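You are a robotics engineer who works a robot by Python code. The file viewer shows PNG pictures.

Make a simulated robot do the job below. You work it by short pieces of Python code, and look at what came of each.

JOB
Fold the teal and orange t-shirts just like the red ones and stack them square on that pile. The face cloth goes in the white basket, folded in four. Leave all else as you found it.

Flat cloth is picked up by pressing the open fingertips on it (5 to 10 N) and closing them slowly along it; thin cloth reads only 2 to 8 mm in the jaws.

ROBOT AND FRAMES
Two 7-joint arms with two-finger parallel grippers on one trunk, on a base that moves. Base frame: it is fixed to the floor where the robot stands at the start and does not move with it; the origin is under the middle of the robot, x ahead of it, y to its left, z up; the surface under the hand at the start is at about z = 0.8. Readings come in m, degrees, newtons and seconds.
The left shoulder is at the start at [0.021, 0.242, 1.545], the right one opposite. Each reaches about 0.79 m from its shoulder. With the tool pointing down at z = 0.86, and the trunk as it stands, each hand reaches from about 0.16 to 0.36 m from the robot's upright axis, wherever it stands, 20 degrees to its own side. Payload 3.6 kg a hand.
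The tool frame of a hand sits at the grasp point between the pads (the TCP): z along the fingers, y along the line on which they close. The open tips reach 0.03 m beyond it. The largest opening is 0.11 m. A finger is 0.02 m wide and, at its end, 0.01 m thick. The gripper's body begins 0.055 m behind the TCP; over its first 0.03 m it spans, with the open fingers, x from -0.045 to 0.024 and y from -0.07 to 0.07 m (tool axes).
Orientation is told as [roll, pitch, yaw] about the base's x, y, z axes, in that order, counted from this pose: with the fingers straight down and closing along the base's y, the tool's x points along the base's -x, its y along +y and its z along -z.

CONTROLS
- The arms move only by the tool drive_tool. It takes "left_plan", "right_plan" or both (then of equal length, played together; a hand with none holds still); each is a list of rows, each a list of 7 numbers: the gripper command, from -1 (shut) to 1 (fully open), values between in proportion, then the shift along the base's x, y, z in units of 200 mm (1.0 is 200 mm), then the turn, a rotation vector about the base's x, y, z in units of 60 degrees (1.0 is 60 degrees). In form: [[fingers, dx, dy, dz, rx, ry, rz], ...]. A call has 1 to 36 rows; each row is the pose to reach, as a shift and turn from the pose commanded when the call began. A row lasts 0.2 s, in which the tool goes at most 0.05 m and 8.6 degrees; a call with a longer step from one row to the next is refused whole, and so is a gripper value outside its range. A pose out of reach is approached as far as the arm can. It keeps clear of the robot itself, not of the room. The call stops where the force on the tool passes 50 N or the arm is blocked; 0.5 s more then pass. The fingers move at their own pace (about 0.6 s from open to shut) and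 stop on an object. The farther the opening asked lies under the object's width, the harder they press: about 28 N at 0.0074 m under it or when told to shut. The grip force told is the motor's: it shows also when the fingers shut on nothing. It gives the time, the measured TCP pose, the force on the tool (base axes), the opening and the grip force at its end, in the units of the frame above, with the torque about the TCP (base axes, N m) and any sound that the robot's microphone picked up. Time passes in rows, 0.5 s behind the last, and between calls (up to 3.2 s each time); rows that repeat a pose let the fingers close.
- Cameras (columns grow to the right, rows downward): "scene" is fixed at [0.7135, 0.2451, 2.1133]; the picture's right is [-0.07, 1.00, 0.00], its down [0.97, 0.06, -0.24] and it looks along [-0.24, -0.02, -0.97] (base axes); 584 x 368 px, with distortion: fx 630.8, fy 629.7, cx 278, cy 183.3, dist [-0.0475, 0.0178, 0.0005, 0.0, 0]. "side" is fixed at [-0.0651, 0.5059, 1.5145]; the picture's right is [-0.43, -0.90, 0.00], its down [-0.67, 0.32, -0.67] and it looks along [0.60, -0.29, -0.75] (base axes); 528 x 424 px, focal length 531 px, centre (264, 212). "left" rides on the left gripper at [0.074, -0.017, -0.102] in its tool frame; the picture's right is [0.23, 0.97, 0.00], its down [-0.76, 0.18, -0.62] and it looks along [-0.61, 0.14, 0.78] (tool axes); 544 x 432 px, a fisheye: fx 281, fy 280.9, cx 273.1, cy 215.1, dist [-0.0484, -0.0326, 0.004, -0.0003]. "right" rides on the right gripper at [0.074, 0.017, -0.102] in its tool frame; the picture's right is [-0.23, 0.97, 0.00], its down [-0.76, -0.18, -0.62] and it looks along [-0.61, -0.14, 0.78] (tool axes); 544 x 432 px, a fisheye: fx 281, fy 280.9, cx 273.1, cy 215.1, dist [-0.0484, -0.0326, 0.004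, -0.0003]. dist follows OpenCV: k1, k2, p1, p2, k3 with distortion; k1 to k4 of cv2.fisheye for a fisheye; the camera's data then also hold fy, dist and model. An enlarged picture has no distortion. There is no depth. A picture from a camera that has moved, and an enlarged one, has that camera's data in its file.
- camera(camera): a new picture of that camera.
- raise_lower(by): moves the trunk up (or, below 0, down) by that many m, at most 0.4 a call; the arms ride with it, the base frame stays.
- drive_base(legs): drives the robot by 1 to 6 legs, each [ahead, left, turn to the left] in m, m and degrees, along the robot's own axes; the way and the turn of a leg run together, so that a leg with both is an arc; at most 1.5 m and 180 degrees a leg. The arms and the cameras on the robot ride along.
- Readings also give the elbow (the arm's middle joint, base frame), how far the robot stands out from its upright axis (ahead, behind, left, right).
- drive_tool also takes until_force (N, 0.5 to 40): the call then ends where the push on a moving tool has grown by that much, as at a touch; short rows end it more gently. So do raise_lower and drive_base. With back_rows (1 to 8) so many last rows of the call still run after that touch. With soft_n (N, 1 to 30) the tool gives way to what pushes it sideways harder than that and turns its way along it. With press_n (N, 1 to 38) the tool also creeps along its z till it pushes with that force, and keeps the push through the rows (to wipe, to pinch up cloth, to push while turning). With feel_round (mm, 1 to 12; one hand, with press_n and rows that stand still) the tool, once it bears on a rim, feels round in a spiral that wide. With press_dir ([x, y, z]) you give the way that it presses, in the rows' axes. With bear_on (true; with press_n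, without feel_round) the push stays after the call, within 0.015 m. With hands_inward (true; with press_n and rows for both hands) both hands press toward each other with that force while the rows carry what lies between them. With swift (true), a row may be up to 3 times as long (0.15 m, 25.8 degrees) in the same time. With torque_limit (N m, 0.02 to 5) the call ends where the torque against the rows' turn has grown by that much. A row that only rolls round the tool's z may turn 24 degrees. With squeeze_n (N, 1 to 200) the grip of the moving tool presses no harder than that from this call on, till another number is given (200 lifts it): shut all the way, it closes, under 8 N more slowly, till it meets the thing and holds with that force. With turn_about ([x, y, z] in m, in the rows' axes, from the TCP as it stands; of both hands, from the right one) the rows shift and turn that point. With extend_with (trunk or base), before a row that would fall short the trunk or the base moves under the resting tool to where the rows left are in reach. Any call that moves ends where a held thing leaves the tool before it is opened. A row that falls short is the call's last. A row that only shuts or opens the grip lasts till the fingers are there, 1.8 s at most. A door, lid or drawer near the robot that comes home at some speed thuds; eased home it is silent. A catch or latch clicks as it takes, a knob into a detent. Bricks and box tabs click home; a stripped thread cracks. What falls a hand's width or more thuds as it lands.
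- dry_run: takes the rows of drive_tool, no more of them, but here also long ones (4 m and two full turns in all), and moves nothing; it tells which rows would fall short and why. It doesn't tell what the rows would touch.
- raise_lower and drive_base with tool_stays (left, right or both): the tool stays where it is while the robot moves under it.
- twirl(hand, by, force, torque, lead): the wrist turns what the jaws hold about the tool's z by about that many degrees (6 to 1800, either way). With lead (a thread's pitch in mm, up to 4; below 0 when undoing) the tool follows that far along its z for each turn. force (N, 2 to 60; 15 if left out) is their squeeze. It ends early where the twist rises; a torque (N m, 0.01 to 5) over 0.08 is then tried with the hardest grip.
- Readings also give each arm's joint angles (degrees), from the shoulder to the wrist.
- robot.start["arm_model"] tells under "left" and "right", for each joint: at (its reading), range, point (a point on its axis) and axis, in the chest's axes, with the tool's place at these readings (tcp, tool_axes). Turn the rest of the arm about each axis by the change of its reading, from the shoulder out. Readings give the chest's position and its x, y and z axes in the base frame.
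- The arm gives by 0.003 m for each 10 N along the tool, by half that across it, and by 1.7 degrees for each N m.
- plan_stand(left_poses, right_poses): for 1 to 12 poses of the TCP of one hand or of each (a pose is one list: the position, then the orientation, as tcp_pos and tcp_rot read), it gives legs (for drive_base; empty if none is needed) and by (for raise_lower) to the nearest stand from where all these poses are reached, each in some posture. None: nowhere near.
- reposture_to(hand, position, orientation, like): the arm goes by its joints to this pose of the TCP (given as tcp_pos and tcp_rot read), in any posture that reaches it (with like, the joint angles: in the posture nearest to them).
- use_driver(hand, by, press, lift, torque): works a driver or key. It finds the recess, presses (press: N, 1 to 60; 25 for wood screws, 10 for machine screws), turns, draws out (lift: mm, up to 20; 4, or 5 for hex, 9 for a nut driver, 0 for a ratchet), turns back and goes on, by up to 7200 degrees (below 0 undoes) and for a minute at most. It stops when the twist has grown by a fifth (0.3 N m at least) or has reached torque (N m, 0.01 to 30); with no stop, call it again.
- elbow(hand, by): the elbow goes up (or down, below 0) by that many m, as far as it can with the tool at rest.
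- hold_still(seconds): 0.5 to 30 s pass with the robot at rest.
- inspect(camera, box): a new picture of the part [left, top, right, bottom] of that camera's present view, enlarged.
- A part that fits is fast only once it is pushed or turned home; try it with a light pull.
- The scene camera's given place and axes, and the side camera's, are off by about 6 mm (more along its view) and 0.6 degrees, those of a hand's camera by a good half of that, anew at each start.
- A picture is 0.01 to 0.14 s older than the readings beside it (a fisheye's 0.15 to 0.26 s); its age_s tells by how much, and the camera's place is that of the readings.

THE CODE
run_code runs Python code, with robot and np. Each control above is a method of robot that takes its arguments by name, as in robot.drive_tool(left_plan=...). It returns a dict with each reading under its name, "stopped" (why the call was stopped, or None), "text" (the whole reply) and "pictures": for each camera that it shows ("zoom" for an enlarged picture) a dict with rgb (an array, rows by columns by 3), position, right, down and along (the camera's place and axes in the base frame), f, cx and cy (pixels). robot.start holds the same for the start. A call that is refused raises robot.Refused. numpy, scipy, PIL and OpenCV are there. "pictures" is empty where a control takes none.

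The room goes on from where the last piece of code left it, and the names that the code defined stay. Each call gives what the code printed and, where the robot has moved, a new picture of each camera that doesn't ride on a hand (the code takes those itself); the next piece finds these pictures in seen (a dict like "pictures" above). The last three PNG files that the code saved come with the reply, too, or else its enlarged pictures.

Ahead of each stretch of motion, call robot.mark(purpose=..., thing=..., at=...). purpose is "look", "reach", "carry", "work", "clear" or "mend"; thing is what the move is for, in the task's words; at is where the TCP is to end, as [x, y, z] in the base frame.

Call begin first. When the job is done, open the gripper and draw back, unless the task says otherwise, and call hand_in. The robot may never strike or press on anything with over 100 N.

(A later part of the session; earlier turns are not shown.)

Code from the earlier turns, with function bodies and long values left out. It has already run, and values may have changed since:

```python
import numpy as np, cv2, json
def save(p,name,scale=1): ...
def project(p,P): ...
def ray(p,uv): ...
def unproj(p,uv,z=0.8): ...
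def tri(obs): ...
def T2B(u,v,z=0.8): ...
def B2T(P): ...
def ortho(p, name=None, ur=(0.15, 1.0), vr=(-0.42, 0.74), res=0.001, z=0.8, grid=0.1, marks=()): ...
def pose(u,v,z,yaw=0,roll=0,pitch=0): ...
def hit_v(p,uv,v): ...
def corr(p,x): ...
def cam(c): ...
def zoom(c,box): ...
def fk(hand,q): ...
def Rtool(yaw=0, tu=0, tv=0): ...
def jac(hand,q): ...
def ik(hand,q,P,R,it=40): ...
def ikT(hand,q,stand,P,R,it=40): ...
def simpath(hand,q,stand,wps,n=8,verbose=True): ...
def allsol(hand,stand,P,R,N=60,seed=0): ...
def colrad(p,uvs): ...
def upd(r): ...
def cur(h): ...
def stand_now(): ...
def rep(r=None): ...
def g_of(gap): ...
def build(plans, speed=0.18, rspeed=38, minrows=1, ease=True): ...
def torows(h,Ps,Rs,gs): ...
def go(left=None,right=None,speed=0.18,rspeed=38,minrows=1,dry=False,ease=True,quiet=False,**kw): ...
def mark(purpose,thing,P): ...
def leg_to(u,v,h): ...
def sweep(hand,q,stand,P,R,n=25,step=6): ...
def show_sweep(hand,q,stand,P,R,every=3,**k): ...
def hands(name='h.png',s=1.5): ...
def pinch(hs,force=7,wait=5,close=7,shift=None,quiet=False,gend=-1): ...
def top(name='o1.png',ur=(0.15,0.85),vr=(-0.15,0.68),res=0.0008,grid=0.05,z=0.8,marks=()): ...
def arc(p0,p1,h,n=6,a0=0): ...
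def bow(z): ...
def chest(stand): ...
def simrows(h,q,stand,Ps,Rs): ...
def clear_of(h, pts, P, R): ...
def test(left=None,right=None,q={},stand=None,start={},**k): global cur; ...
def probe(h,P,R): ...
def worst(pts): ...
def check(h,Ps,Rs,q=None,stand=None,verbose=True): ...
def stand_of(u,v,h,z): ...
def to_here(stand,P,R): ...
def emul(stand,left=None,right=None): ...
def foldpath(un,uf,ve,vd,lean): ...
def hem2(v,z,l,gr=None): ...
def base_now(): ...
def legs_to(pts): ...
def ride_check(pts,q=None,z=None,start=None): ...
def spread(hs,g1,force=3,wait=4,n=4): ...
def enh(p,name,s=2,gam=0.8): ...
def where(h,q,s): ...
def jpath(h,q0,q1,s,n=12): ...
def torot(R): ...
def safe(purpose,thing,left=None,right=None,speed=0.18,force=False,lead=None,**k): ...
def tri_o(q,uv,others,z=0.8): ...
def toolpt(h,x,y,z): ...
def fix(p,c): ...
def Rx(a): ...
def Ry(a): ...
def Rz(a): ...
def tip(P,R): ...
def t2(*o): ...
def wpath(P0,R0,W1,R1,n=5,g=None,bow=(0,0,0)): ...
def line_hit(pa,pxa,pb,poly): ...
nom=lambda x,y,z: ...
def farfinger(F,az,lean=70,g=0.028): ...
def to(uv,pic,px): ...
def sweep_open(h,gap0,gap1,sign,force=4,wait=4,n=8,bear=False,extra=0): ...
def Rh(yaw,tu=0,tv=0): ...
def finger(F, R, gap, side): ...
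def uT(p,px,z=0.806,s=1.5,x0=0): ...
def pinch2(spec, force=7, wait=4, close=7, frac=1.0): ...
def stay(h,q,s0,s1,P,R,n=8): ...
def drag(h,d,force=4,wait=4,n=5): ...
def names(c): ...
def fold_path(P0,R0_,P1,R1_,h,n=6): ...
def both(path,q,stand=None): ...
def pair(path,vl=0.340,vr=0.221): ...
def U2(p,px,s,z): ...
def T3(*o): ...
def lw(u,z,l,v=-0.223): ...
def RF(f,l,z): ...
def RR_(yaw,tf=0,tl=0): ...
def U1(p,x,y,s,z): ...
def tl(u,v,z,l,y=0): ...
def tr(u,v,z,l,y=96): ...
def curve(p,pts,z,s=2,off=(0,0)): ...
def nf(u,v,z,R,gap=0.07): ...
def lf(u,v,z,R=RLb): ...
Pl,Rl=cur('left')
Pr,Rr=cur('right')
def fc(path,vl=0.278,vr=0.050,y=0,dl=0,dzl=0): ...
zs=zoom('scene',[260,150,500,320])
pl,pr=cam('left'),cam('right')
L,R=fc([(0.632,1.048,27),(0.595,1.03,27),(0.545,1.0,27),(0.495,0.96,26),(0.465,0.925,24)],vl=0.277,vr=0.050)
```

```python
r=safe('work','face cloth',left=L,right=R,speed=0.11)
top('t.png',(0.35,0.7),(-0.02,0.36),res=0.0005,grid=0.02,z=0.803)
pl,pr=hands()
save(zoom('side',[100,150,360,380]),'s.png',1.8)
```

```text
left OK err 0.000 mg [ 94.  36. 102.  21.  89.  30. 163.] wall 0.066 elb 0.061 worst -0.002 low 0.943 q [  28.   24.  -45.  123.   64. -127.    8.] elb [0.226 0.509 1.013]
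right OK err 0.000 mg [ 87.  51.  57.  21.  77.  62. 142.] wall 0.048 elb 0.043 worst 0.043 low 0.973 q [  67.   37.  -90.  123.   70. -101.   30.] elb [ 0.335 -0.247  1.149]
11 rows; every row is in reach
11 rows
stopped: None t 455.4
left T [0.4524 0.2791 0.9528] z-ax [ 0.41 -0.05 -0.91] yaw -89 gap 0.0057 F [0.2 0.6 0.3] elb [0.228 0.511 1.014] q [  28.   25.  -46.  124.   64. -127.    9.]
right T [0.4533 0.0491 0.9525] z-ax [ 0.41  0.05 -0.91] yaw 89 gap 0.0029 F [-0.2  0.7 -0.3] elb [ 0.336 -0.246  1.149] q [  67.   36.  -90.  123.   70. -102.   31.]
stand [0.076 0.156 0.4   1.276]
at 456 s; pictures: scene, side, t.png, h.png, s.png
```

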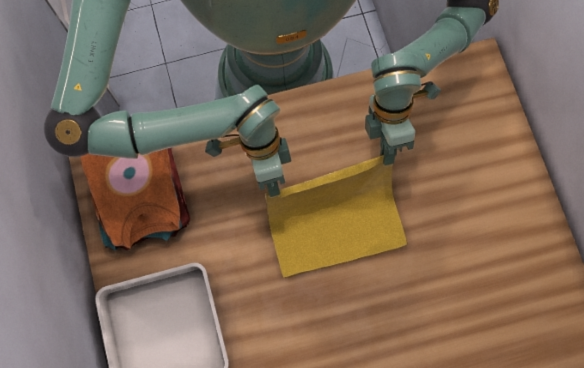

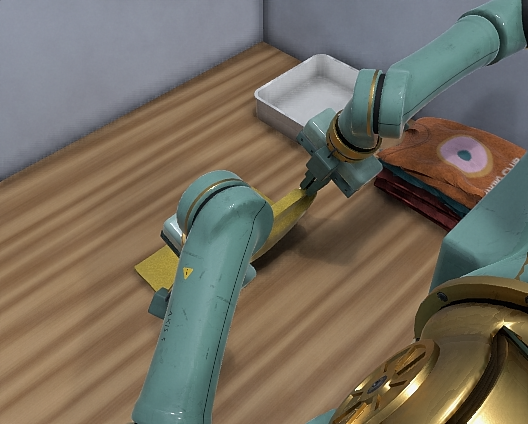

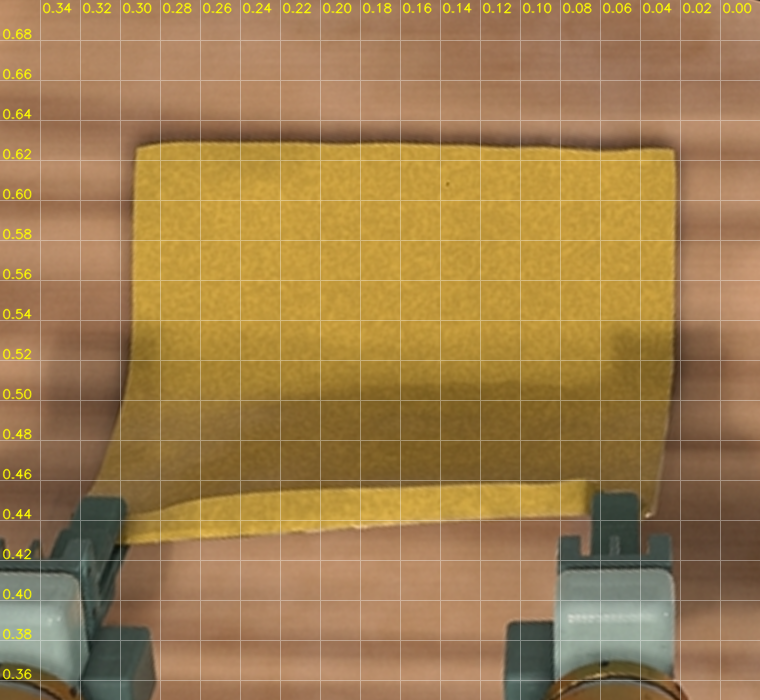

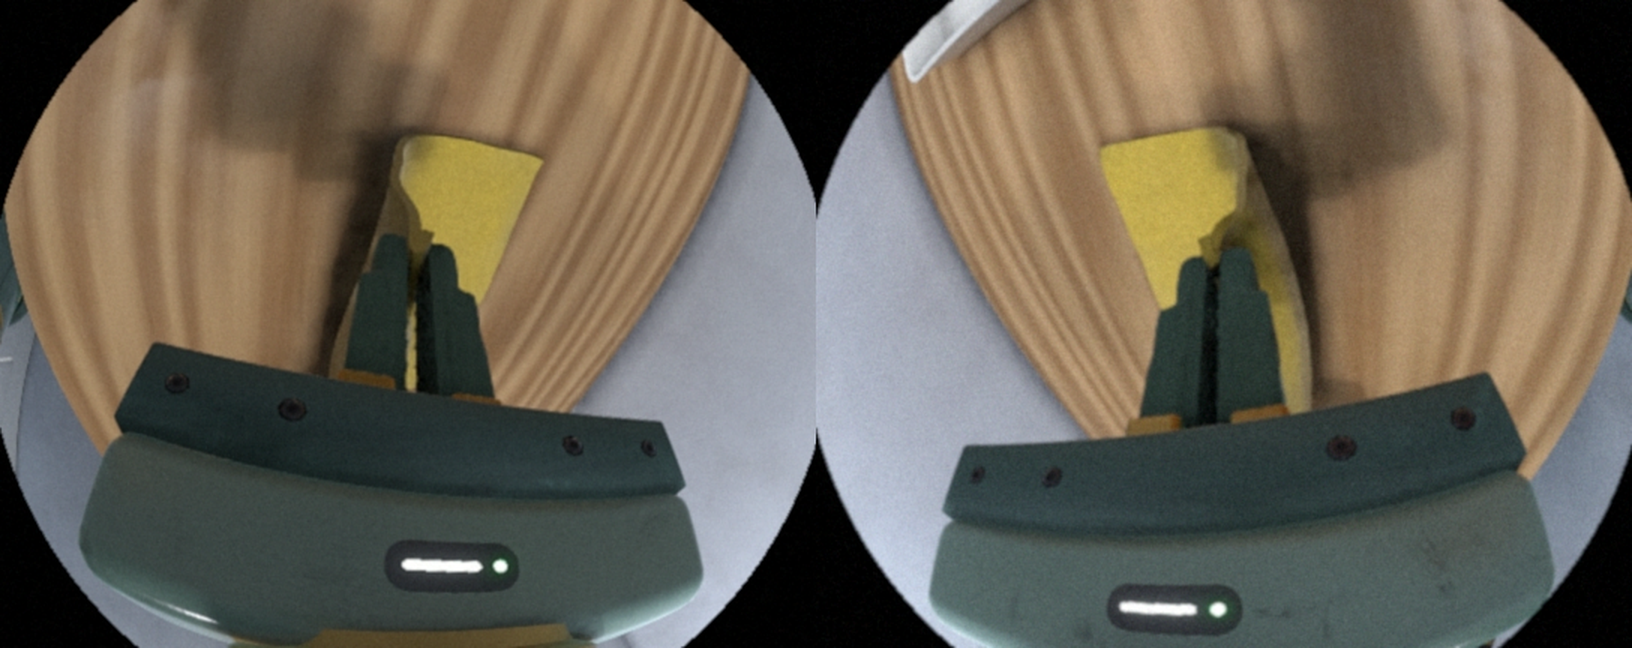

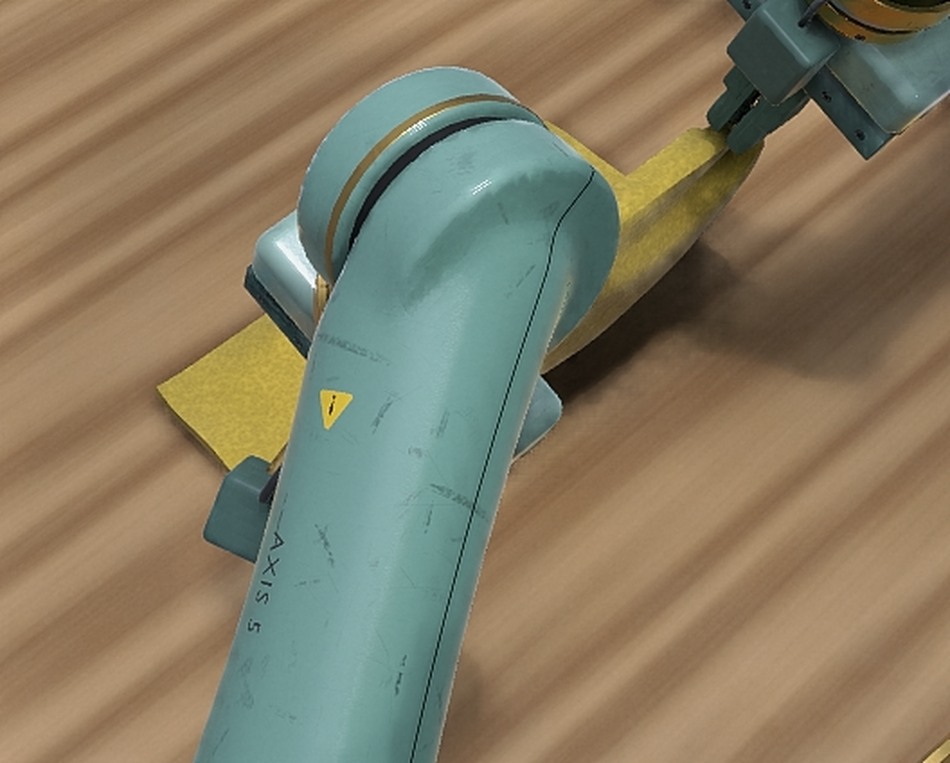

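```python
print('B',uT(pl,(543,160),0.803,s=1.5,x0=0),'A',uT(pr,(1101,148),0.803,s=1.5,x0=816))
L,R=fc([(0.50,0.907,20),(0.545,0.885,15),(0.577,0.85,10),(0.588,0.826,7)],vl=0.275,vr=0.048,dl=0.003)
r=safe('work','face cloth',left=L,right=R,speed=0.09)
top('t.png',(0.42,0.7),(-0.02,0.36),res=0.0005,grid=0.02,z=0.806)
pl,pr=hands()
save(zoom('side',[100,150,360,380]),'s.png',1.8)
```

```text
B [0.6315 0.2845 0.803 ] A [0.6153 0.029  0.803 ]
left OK err 0.000 mg [ 95.  33. 101.  23.  97.  38. 148.] wall 0.067 elb 0.062 worst 0.001 low 0.900 q [  47.   10.  -45.   66.   65. -103.  -24.] elb [0.315 0.433 1.055]
right OK err 0.000 mg [102.  42.  57.  24.  79.  64. 144.] wall 0.050 elb 0.045 worst 0.045 low 0.900 q [ 66.  19. -84.  67.  85. -82. -15.] elb [ 0.364 -0.159  1.127]
10 rows; every row is in reach
10 rows
stopped: None t 457.9
left T [0.587  0.2769 0.8552] z-ax [ 0.13 -0.06 -0.99] yaw -90 gap 0.0058 F [ 0.2 -0.2  0.3] elb [0.315 0.436 1.055] q [  46.   11.  -45.   67.   65. -102.  -24.]
right T [0.5843 0.0456 0.8553] z-ax [ 0.12  0.06 -0.99] yaw 90 gap 0.0029 F [-0.   1.2  0.4] elb [ 0.362 -0.159  1.126] q [ 65.  19. -84.  67.  85. -82. -16.]
stand [0.076 0.156 0.4   1.276]
at 458 s; pictures: scene, side, t.png, h.png, s.png
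```

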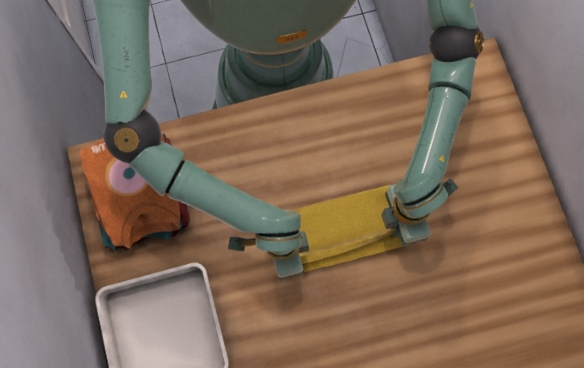

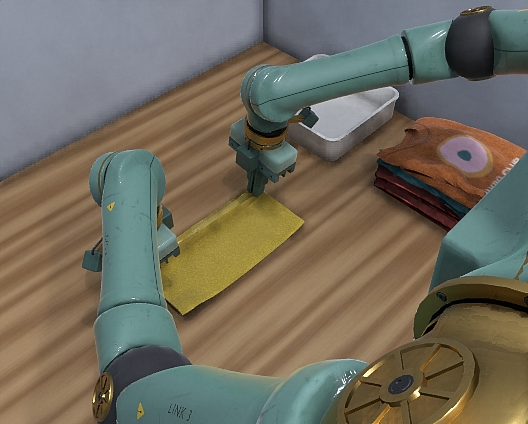

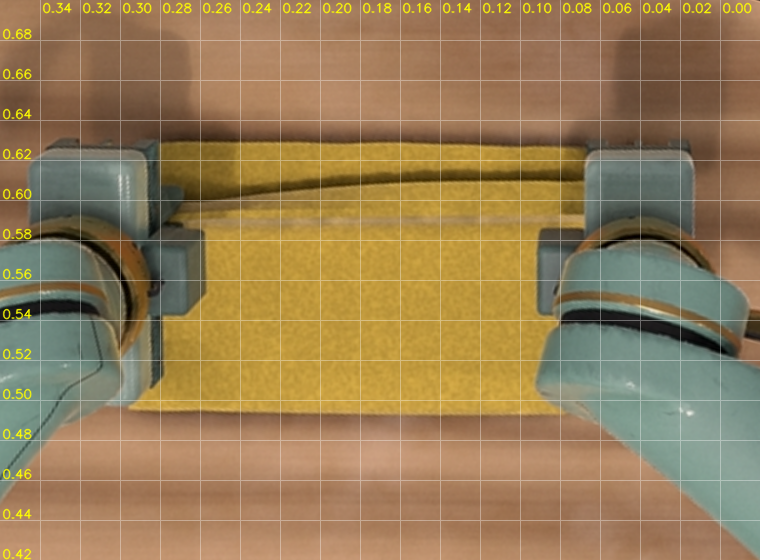

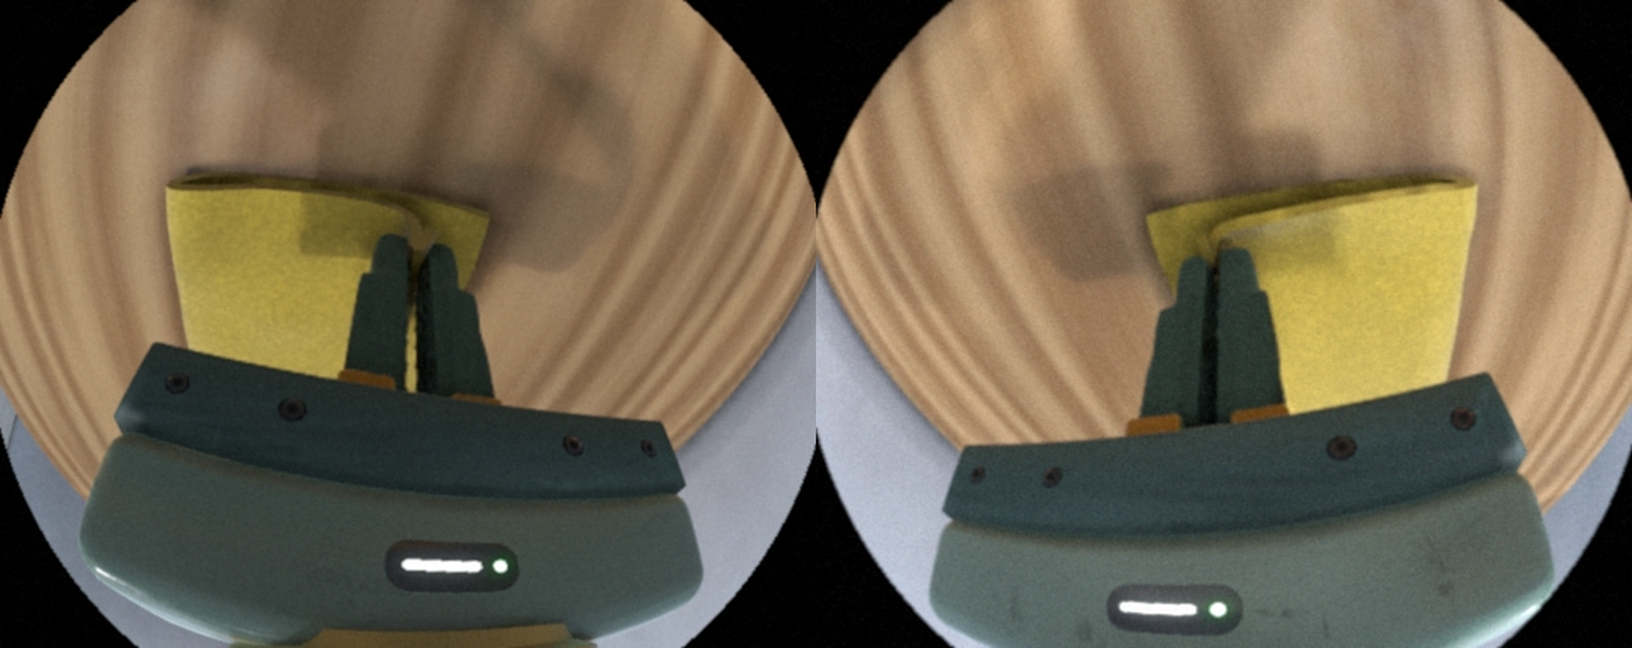

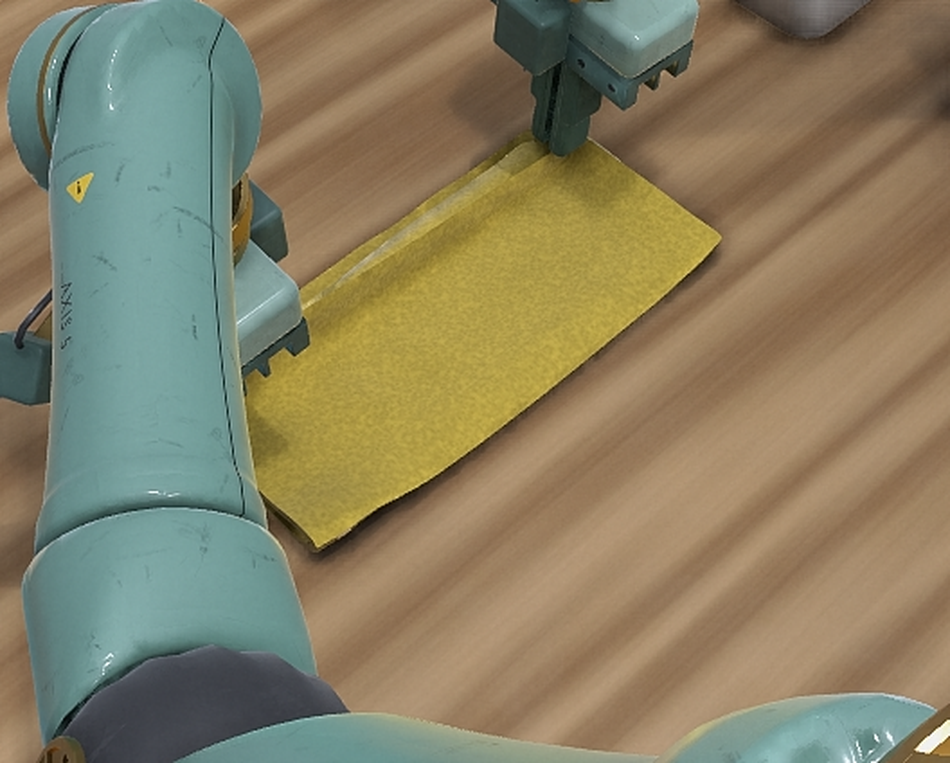

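```python
Bh=uT(pl,(489,213),0.803,s=1.5,x0=0); Ah=uT(pr,(1147,215),0.803,s=1.5,x0=816)
print(Bh,Ah,'fold',uT(pl,(166,188),0.81,s=1.5,x0=0),uT(pr,(1477,183),0.81,s=1.5,x0=816))
for h in('left','right'):
    P,Rr=cur(h); print(h,(P+0.03*Rr[:,2]).round(4))
a=zoom('left',[230,110,340,200]); b=zoom('right',[205,110,315,200]); save(np.concatenate([a['rgb'],b['rgb']],1),'z.png',1.3)
```

```text
[0.6236 0.2885 0.803 ] [0.6166 0.0285 0.803 ] fold [0.4938 0.2876 0.81  ] [0.4864 0.0278 0.81  ]
left [0.5908 0.2752 0.8255]
right [0.5879 0.0474 0.8256]
at 458 s; pictures: z.png
```

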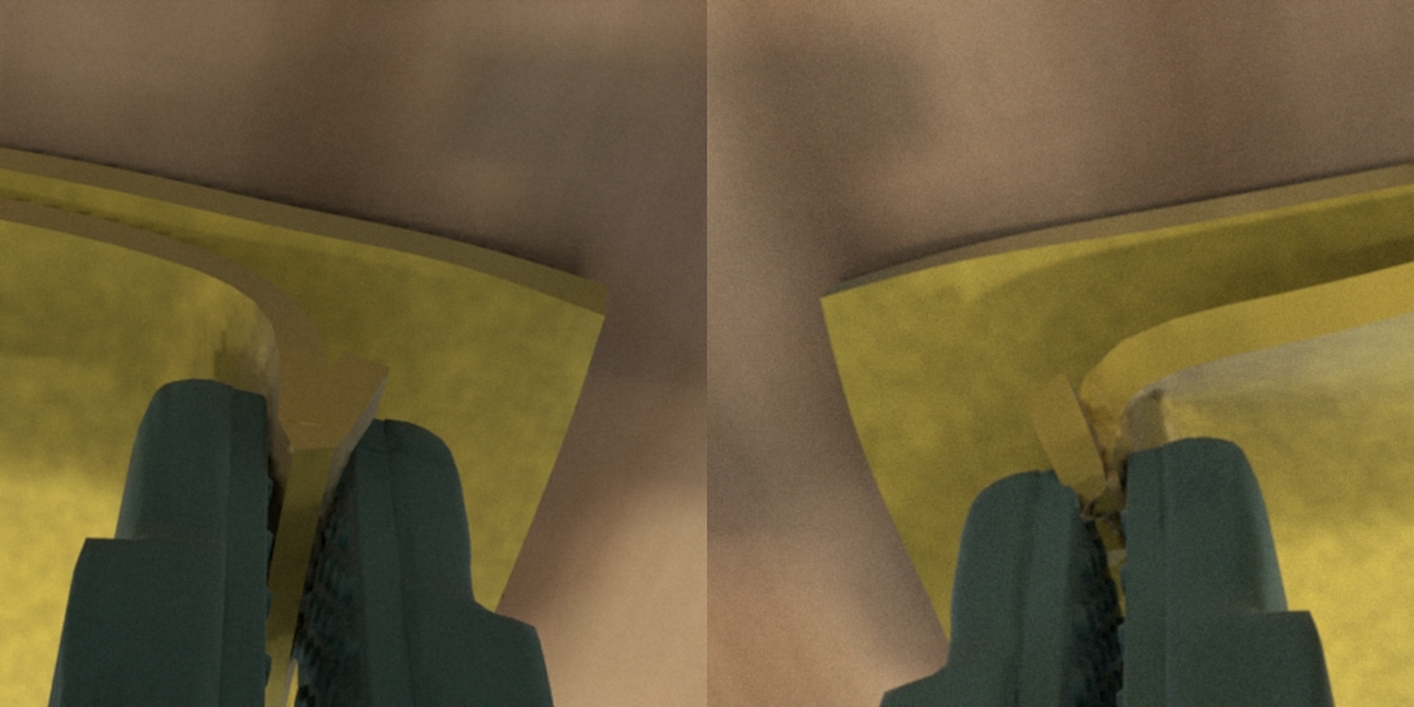

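```python
Pl,Rl=cur('left');Pr,Rr=cur('right')
L=[(Pl+[0.004,0,-0.005],None,None),(Pl+[0.009,0,-0.005],None,g_of(0.016)),(Pl+[0.02,0,-0.003],None,g_of(0.036)),(Pl+[0.022,0,0.03],None,None)]
R=[(Pr+[0.002,0,-0.005],None,None),(Pr+[0.008,0,-0.005],None,g_of(0.016)),(Pr+[0.019,0,-0.003],None,g_of(0.036)),(Pr+[0.021,0,0.03],None,None)]
r=safe('clear','face cloth',left=L,right=R,speed=[0.03,0.03,0.035,0.08])
top('t.png',(0.42,0.7),(-0.02,0.36),res=0.0005,grid=0.02,z=0.806)
pl,pr=hands()
save(zoom('side',[100,150,360,380]),'s.png',1.8)
```

```text
left OK err 0.000 mg [113.  31. 102.  56.  97.  59. 143.] wall 0.141 elb 0.136 worst 0.096 low 0.894 q [  51.    9.  -44.   63.   67. -105.  -25.] elb [0.332 0.428 1.072]
right OK err 0.000 mg [101.  39.  63.  58.  75.  79. 151.] wall 0.137 elb 0.132 worst 0.131 low 0.895 q [ 69.  18. -82.  65.  89. -85. -17.] elb [ 0.373 -0.153  1.141]
6 rows; every row is in reach
6 rows
stopped: None t 459.6
left T [0.6098 0.2767 0.8858] z-ax [ 0.12 -0.05 -0.99] yaw -90 gap 0.0358 F [0.3 0.6 0.2] elb [0.333 0.427 1.074] q [  51.    9.  -44.   63.   68. -106.  -24.]
right T [0.6056 0.0458 0.8856] z-ax [ 0.12  0.06 -0.99] yaw 90 gap 0.0359 F [0.  0.1 0.3] elb [ 0.372 -0.153  1.141] q [ 68.  18. -82.  64.  89. -85. -17.]
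stand [0.076 0.156 0.4   1.276]
at 460 s; pictures: scene, side, t.png, h.png, s.png
```

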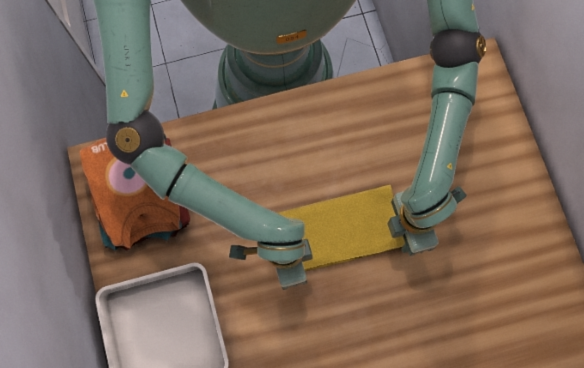

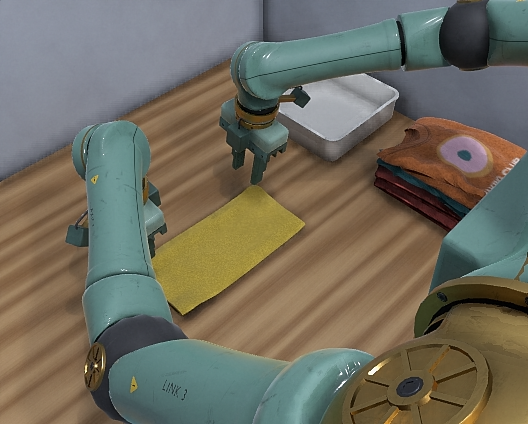

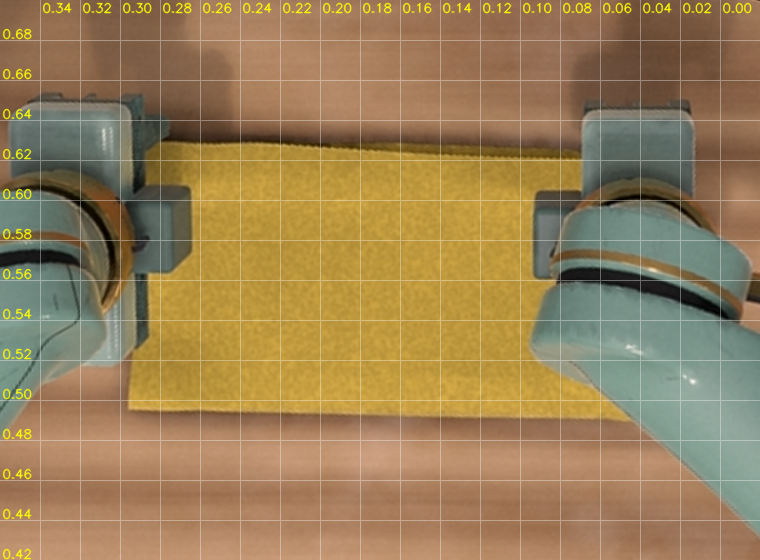

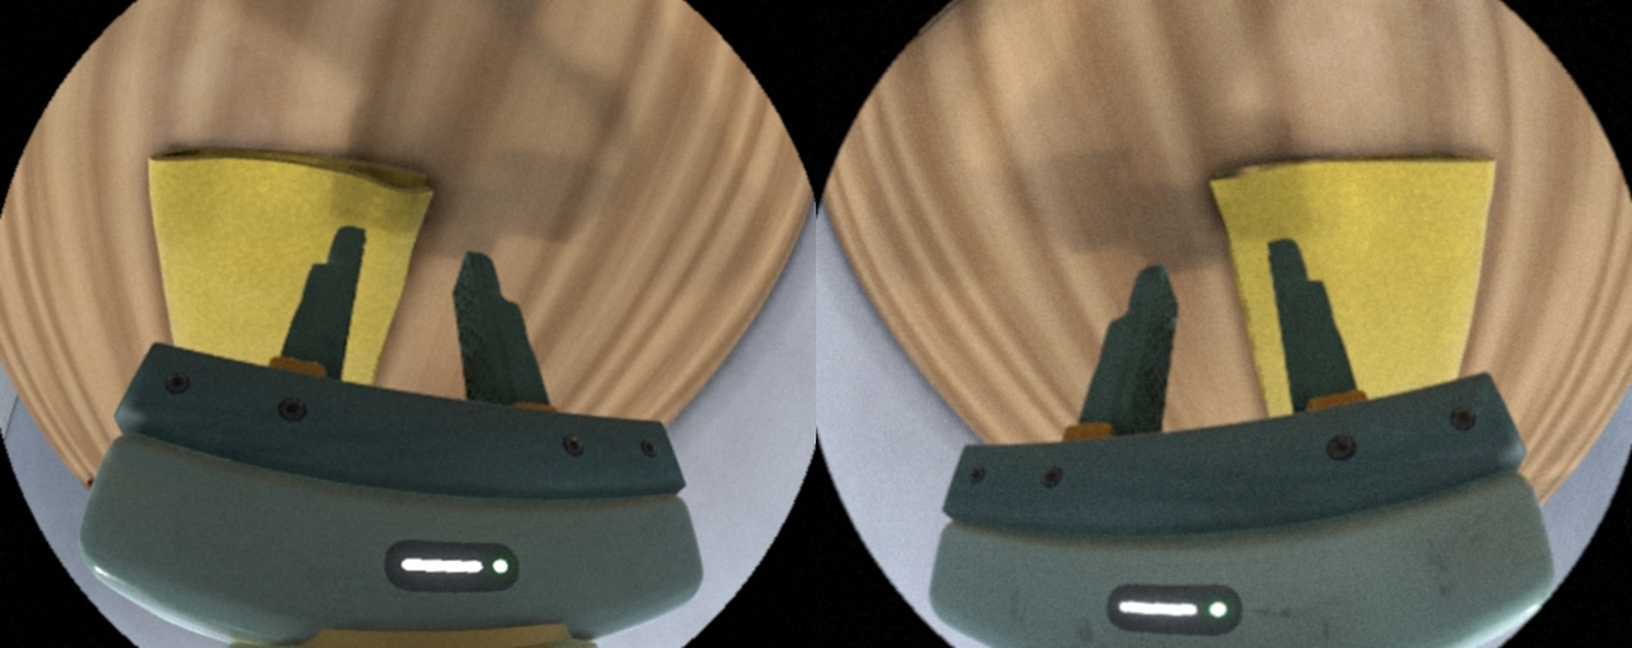

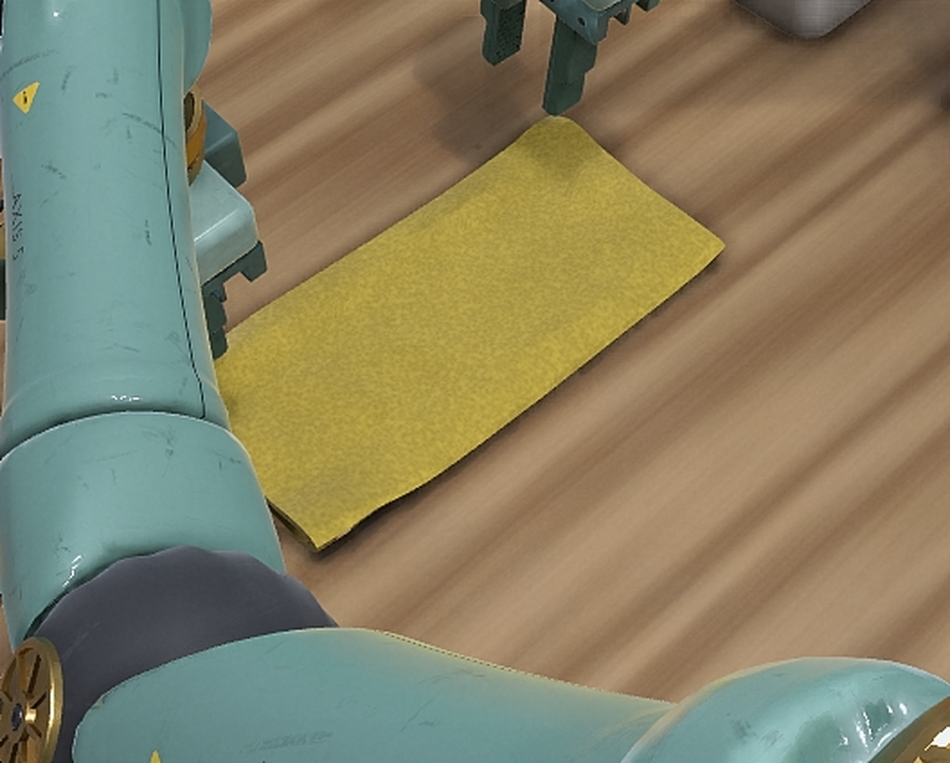

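```python
zb=zoom('scene',[85,250,245,368]); save(zb,'a.png',1.6)
zbs=zoom('side',[245,45,410,170]); save(zbs,'b.png',1.8)
Rm=Rtool(-1,6,0)
L=[((0.60,0.33,0.925),Rtool(-75,14,-2),None),((0.575,0.40,0.95),Rtool(-55,22,0),g_of(0.05))]
R=[((0.585,0.10,0.895),Rtool(50,7,2),g_of(0.05)),(tip((0.556,0.163,0.845),Rm)[0],Rm,g_of(0.06))]
ok,q1=test(L,R)
ok,q2=test(None,[(tip((0.556,0.163,0.806),Rm)[0],Rm,None),(tip((0.558,0.163,0.94),Rm)[0],Rm,None)],q=q1)
def bw(u,v,z,tu,tv): return (*tip((u,v,z),Rtool(0,tu,tv)),None)
for zt in (1.276,1.22):
    s1=stand_of(*base_now(),zt); s0=stand_now()
    q3={'right':stay('right',q2['right'],s0,s1,*tip((0.558,0.163,0.94),Rm))}
    print(zt,q3)
    ok,q4=test(None,[bw(0.62,0.03,0.94,12,0),bw(0.65,-0.09,0.935,14,0),bw(0.655,-0.17,0.92,14,0),bw(0.655,-0.23,0.875,15,0),bw(0.655,-0.27,0.83,16,-3)],q=q3,stand=s1)
```

```text
left BAD err 0.000 mg [102.  33. 104.  45.  96.  51. 149.] wall 0.040 elb 0.035 worst -0.037 low 0.935 q [  36.   29.  -31.   99.   66. -112.   12.] elb [0.26  0.535 1.047]
right OK err 0.000 mg [101.  26.  61.  60.  75.  73.  82.] wall 0.144 elb 0.139 worst 0.138 low 0.927 q [ 67.   3. -86.  62.  86. -91.  90.] elb [ 0.375 -0.07   1.129]
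right OK err 0.000 mg [94. 23. 60. 53. 66. 59. 72.] wall 0.206 elb 0.201 worst 0.199 low 0.888 q [  76.    6.  -83.   73.   98. -105.  100.] elb [ 0.394 -0.089  1.174]
1.276 {'right': array([  75.7752,    6.1278,  -83.1729,   73.579 ,   97.7095, -104.7103,  101.0714])}
right OK err 0.000 mg [94. 31. 64. 46. 67. 60. 73.] wall 0.018 elb 0.013 worst 0.008 low 0.901 q [ 62.  39. -69.  48.  84. -66.  27.] elb [ 0.322 -0.263  1.14 ]
1.22 {'right': array([  83.3428,    7.9894,  -82.2198,   80.3798,  106.4968, -111.6311,  108.5778])}
right BAD err 0.000 mg [87. 33. 65. 59. 59. 53. 65.] wall -0.006 elb -0.011 worst -0.017 low 0.901 q [ 64.  47. -66.  63.  85. -77.  37.] elb [ 0.314 -0.297  1.103]
at 460 s; pictures: a.png, b.png
```

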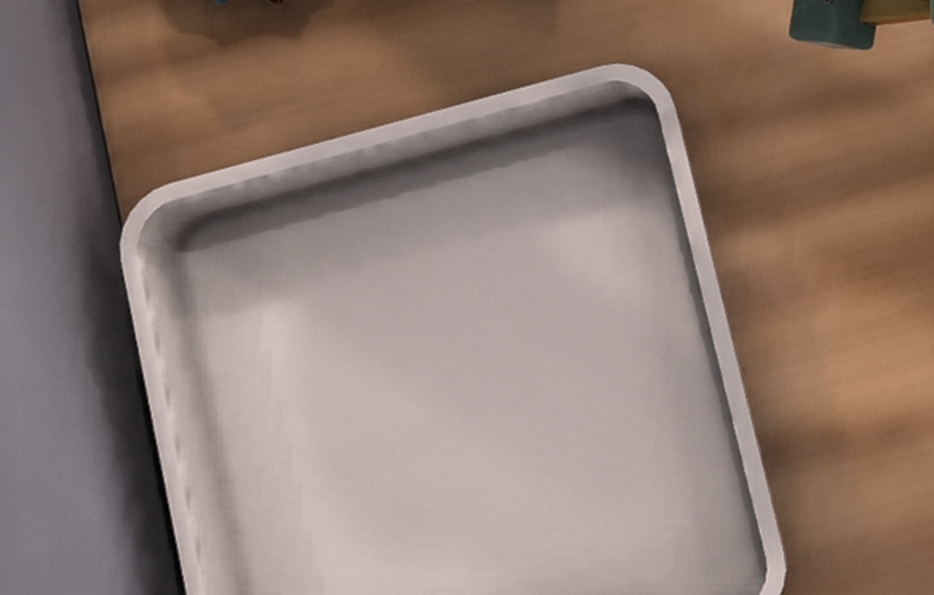

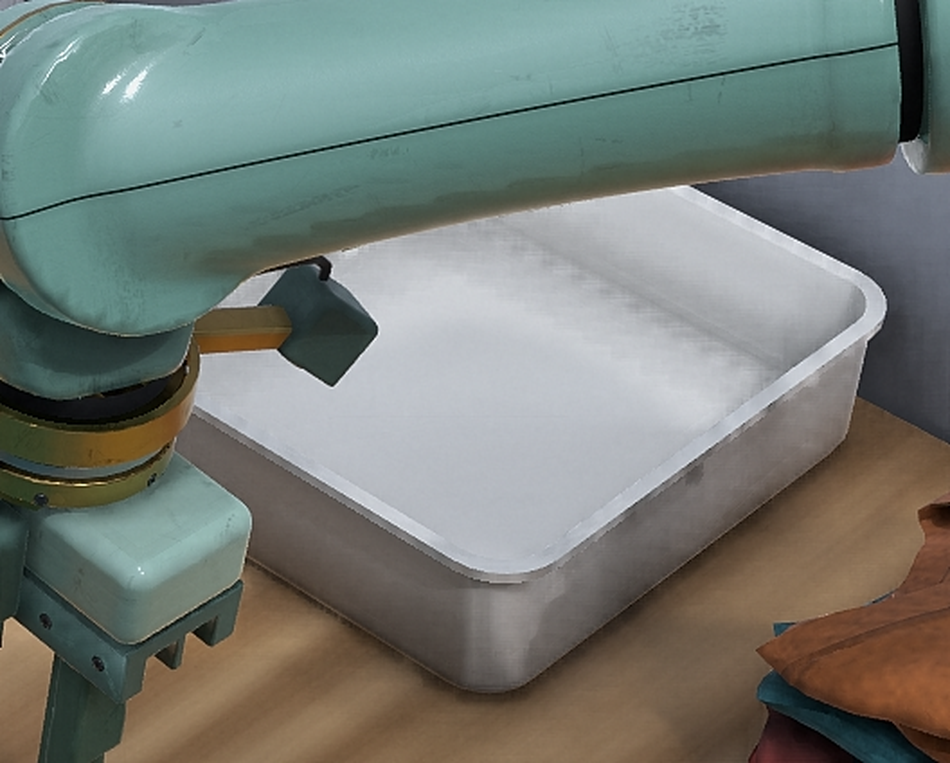

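```python
print('rim corner',T3((zb,655,75,1.6),(zbs,505,582,1.8)),T3((zb,133,200,1.6),(zbs,886,305,1.8)))
for px in [(668,140),(760,570),(400,150),(150,300),(195,560)]: print('rim inner',U1(zb,*px,1.6,0.862))
for px in [(655,105),(760,570),(180,235),(243,560),(400,172)]: print('floor',U1(zb,*px,1.6,0.805))
s0=stand_now()
sw=sweep('right',q2['right'],s0,*tip((0.558,0.163,0.94),Rm))
BW=[bw(0.62,0.03,0.94,12,0),bw(0.65,-0.09,0.935,14,0),bw(0.655,-0.17,0.92,14,0),bw(0.655,-0.23,0.875,15,0),bw(0.655,-0.27,0.83,16,-3)]
for qq,elb,e in sw[::2]:
    if elb[2]<1.18 and elb[2]>1.03 and e<0.002:
        print(qq.round(0),elb.round(3)); test(None,BW,q={'right':qq})
```

```text
rim corner (array([ 0.564, -0.128,  0.854]), array([0.0006, 0.0006])) (array([ 0.56 , -0.337,  0.859]), array([0.0021, 0.0021]))
rim inner [ 0.5919 -0.1282  0.862 ]
rim inner [ 0.7604 -0.1328  0.862 ]
rim inner [ 0.5677 -0.2316  0.862 ]
rim inner [ 0.5989 -0.3388  0.862 ]
rim inner [ 0.6998 -0.3414  0.862 ]
floor [ 0.5691 -0.1353  0.805 ]
floor [ 0.7608 -0.1383  0.805 ]
floor [ 0.5693 -0.3366  0.805 ]
floor [ 0.7024 -0.3377  0.805 ]
floor [ 0.5681 -0.2436  0.805 ]
[  76.    6.  -83.   73.   98. -105.  100.] [ 0.394 -0.089  1.174]
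right OK err 0.000 mg [94. 32. 65. 44. 67. 60. 74.] wall 0.022 elb 0.017 worst 0.013 low 0.901 q [ 62.  39. -69.  46.  85. -66.  26.] elb [ 0.322 -0.258  1.14 ]
[  71.    5.  -75.   73.   94. -111.  101.] [ 0.386 -0.085  1.152]
right OK err 0.000 mg [99. 31. 72. 44. 71. 53. 73.] wall 0.027 elb 0.022 worst 0.013 low 0.901 q [ 59.  37. -60.  46.  79. -69.  26.] elb [ 0.319 -0.254  1.129]
[  66.    4.  -68.   73.   90. -118.  101.] [ 0.376 -0.077  1.131]
right OK err 0.000 mg [104.  29.  80.  44.  74.  47.  73.] wall 0.029 elb 0.030 worst 0.013 low 0.901 q [ 56.  36. -51.  46.  74. -73.  25.] elb [ 0.316 -0.248  1.118]
[  61.    1.  -60.   73.   86. -124.  101.] [ 0.365 -0.066  1.112]
right OK err 0.000 mg [109.  27.  88.  44.  78.  41.  73.] wall 0.029 elb 0.039 worst 0.013 low 0.901 q [ 53.  34. -42.  46.  70. -76.  24.] elb [ 0.314 -0.242  1.109]
[  57.   -2.  -52.   73.   82. -130.  100.] [ 0.352 -0.052  1.095]
right OK err 0.000 mg [113.  23.  96.  44.  83.  35.  74.] wall 0.029 elb 0.048 worst 0.013 low 0.901 q [ 51.  32. -35.  46.  65. -78.  22.] elb [ 0.312 -0.235  1.101]
[  53.   -5.  -45.   73.   77. -135.   99.] [ 0.339 -0.036  1.081]
right OK err 0.000 mg [115.  20. 103.  44.  88.  30.  76.] wall 0.029 elb 0.057 worst 0.013 low 0.901 q [ 50.  30. -29.  46.  61. -80.  21.] elb [ 0.312 -0.228  1.095]
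[  49.   -9.  -37.   73.   70. -139.   96.] [ 0.326 -0.017  1.071]
right OK err 0.000 mg [114.  16. 110.  44.  94.  26.  78.] wall 0.029 elb 0.066 worst 0.013 low 0.901 q [ 49.  28. -24.  46.  58. -81.  20.] elb [ 0.311 -0.222  1.09 ]
[  46.  -13.  -31.   73.   63. -142.   92.] [0.313 0.003 1.065]
right OK err 0.000 mg [113.  12. 117.  44.  99.  23.  82.] wall 0.029 elb 0.072 worst 0.013 low 0.901 q [ 48.  27. -20.  46.  55. -83.  19.] elb [ 0.312 -0.217  1.087]
[  44.  -18.  -25.   73.   56. -142.   87.] [0.302 0.021 1.062]
right OK err 0.000 mg [110.   8. 123.  44. 103.  23.  87.] wall 0.029 elb 0.079 worst 0.013 low 0.901 q [ 48.  25. -16.  46.  52. -84.  18.] elb [ 0.312 -0.211  1.083]
[  43.  -21.  -20.   73.   49. -142.   82.] [0.293 0.037 1.062]
right OK err 0.000 mg [109.   4. 128.  44. 107.  23.  91.] wall 0.029 elb 0.085 worst 0.013 low 0.901 q [ 47.  24. -12.  46.  49. -85.  16.] elb [ 0.313 -0.205  1.08 ]
at 460 s; pictures: none, as the robot has not moved
```

```python
L=[((0.607,0.315,0.92),Rtool(-86,13,-3),None),((0.60,0.36,0.95),Rtool(-80,20,-3),g_of(0.05))]
R=[((0.585,0.10,0.895),Rtool(50,7,2),g_of(0.05)),(tip((0.556,0.163,0.84),Rm)[0],Rm,g_of(0.06))]
r=safe('reach','face cloth',left=L,right=R,speed=0.15,lead='right')
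pr=cam('right'); ortho(pr,'or.png',ur=(0.44,0.66),vr=(0.0,0.33),res=0.0004,z=0.807,grid=0.02)
top('t.png',(0.42,0.7),(-0.02,0.36),res=0.0005,grid=0.02,z=0.806)
save(pr,'r.png',1.6)
```

```text
left OK err 0.000 mg [110.  33. 104.  54.  95.  54. 148.] wall 0.063 elb 0.058 worst -0.004 low 0.934 q [  44.   24.  -36.   90.   68. -109.  -12.] elb [0.292 0.512 1.06 ]
right OK err 0.000 mg [101.  26.  61.  59.  75.  73.  82.] wall 0.144 elb 0.139 worst 0.138 low 0.922 q [ 67.   3. -86.  61.  85. -91.  90.] elb [ 0.373 -0.069  1.127]
12 rows; every row is in reach
12 rows
stopped: None t 462.5
left T [0.5997 0.3597 0.9493] z-ax [ 0.34 -0.04 -0.94] yaw -79 gap 0.0488 F [0.2 0.2 0.3] elb [0.293 0.512 1.061] q [  43.   25.  -37.   90.   68. -109.  -11.]
right T [0.5523 0.1635 0.8693] z-ax [ 0.1  -0.   -0.99] yaw -1 gap 0.0589 F [-0.  -0.1  0.1] elb [ 0.375 -0.068  1.131] q [ 67.   2. -88.  61.  86. -90.  90.]
stand [0.076 0.156 0.4   1.276]
at 462 s; pictures: scene, side, or.png, t.png, r.png
```

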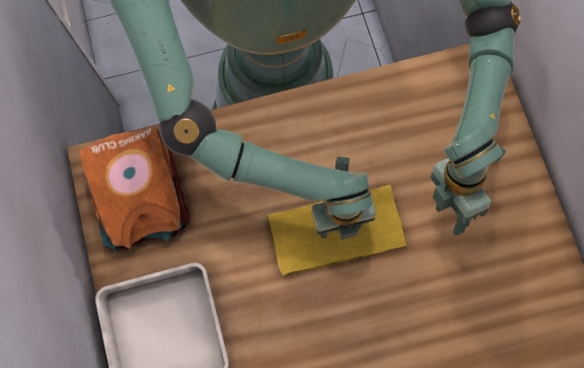

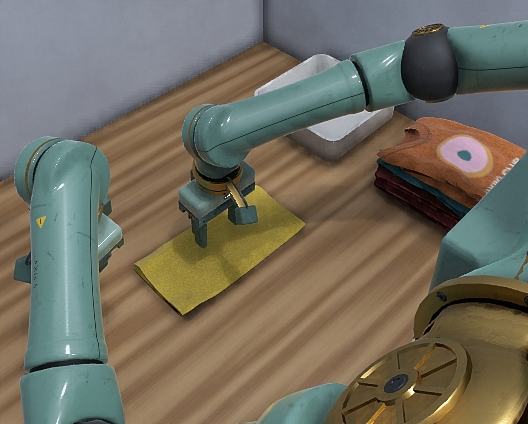

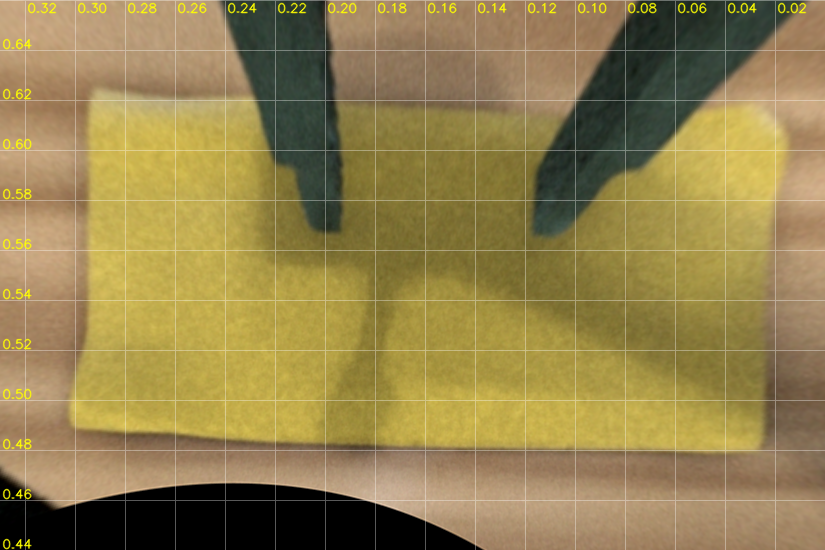

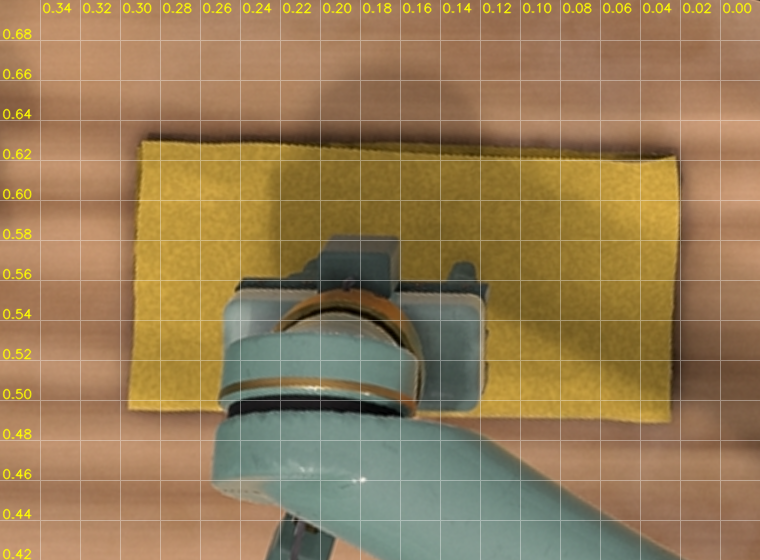

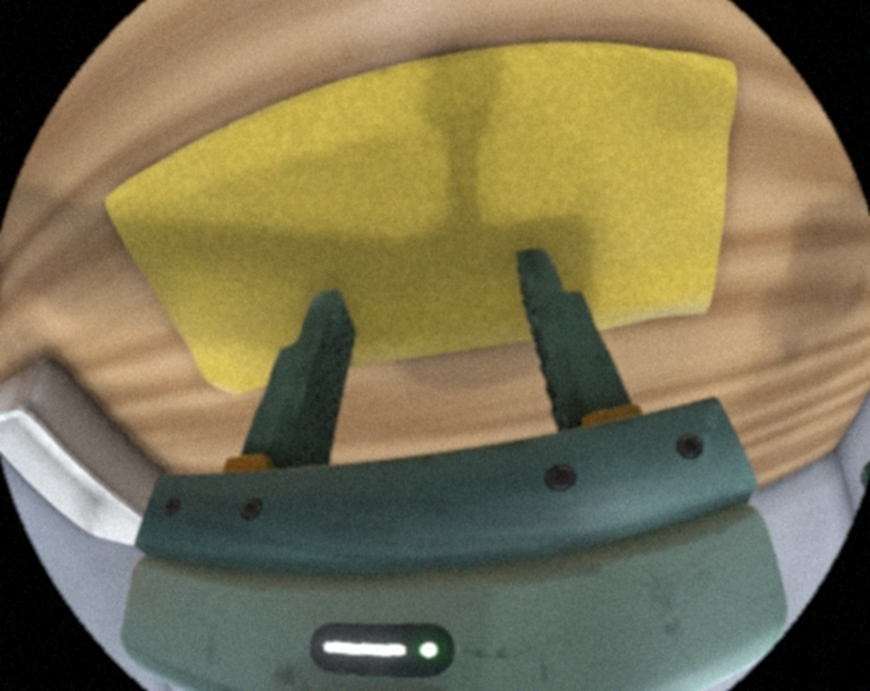

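```python
Rm=Rtool(-1.7,3,0)
r=safe('reach','face cloth',right=[(tip((0.553,0.160,0.814),Rm)[0],Rm,None)],speed=0.06)
if r is not None:
    mark('work','face cloth',(0.552,0.16,0.836))
    pinch2({'right':0},force=9,wait=6,close=9)
top('t.png',(0.42,0.7),(-0.02,0.36),res=0.0005,grid=0.02,z=0.806)
save(zoom('right',[60,0,480,280]),'r.png',1.7)
save(zoom('side',[110,170,320,330]),'s.png',1.8)
```

```text
right OK err 0.000 mg [103.  23.  59.  52.  77.  75.  84.] wall 0.231 elb 0.226 worst 0.225 low 0.898 q [ 65.   0. -87.  54.  87. -87.  85.] elb [ 0.369 -0.055  1.121]
3 rows; every row is in reach
3 rows
stopped: None t 463.4
left T [0.6    0.3597 0.9494] z-ax [ 0.34 -0.05 -0.94] yaw -79 gap 0.0488 F [0.2 0.3 0.4] elb [0.293 0.512 1.061] q [  43.   25.  -37.   90.   68. -109.  -11.]
right T [0.5515 0.1593 0.8444] z-ax [ 0.05  0.   -1.  ] yaw -1 gap 0.0589 F [ 0.   0.1 -0.1] elb [ 0.369 -0.057  1.121] q [ 65.   0. -87.  54.  87. -87.  85.]
stand [0.076 0.156 0.4   1.276]
stopped: None t 468.2
left T [0.5991 0.36   0.9499] z-ax [ 0.34 -0.05 -0.94] yaw -79 gap 0.0488 F [-0.   0.5  0.4] elb [0.293 0.512 1.061] q [  43.   25.  -37.   90.   68. -109.  -11.]
right T [0.5522 0.1604 0.8372] z-ax [ 0.05  0.01 -1.  ] yaw -1 gap 0.009 F [-0.4  1.1  9. ] elb [ 0.366 -0.052  1.118] q [ 64.  -0. -87.  52.  86. -86.  82.]
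stand [0.075 0.156 0.4   1.275]
{'right': 26.2}
at 468 s; pictures: scene, side, t.png, r.png, s.png
```

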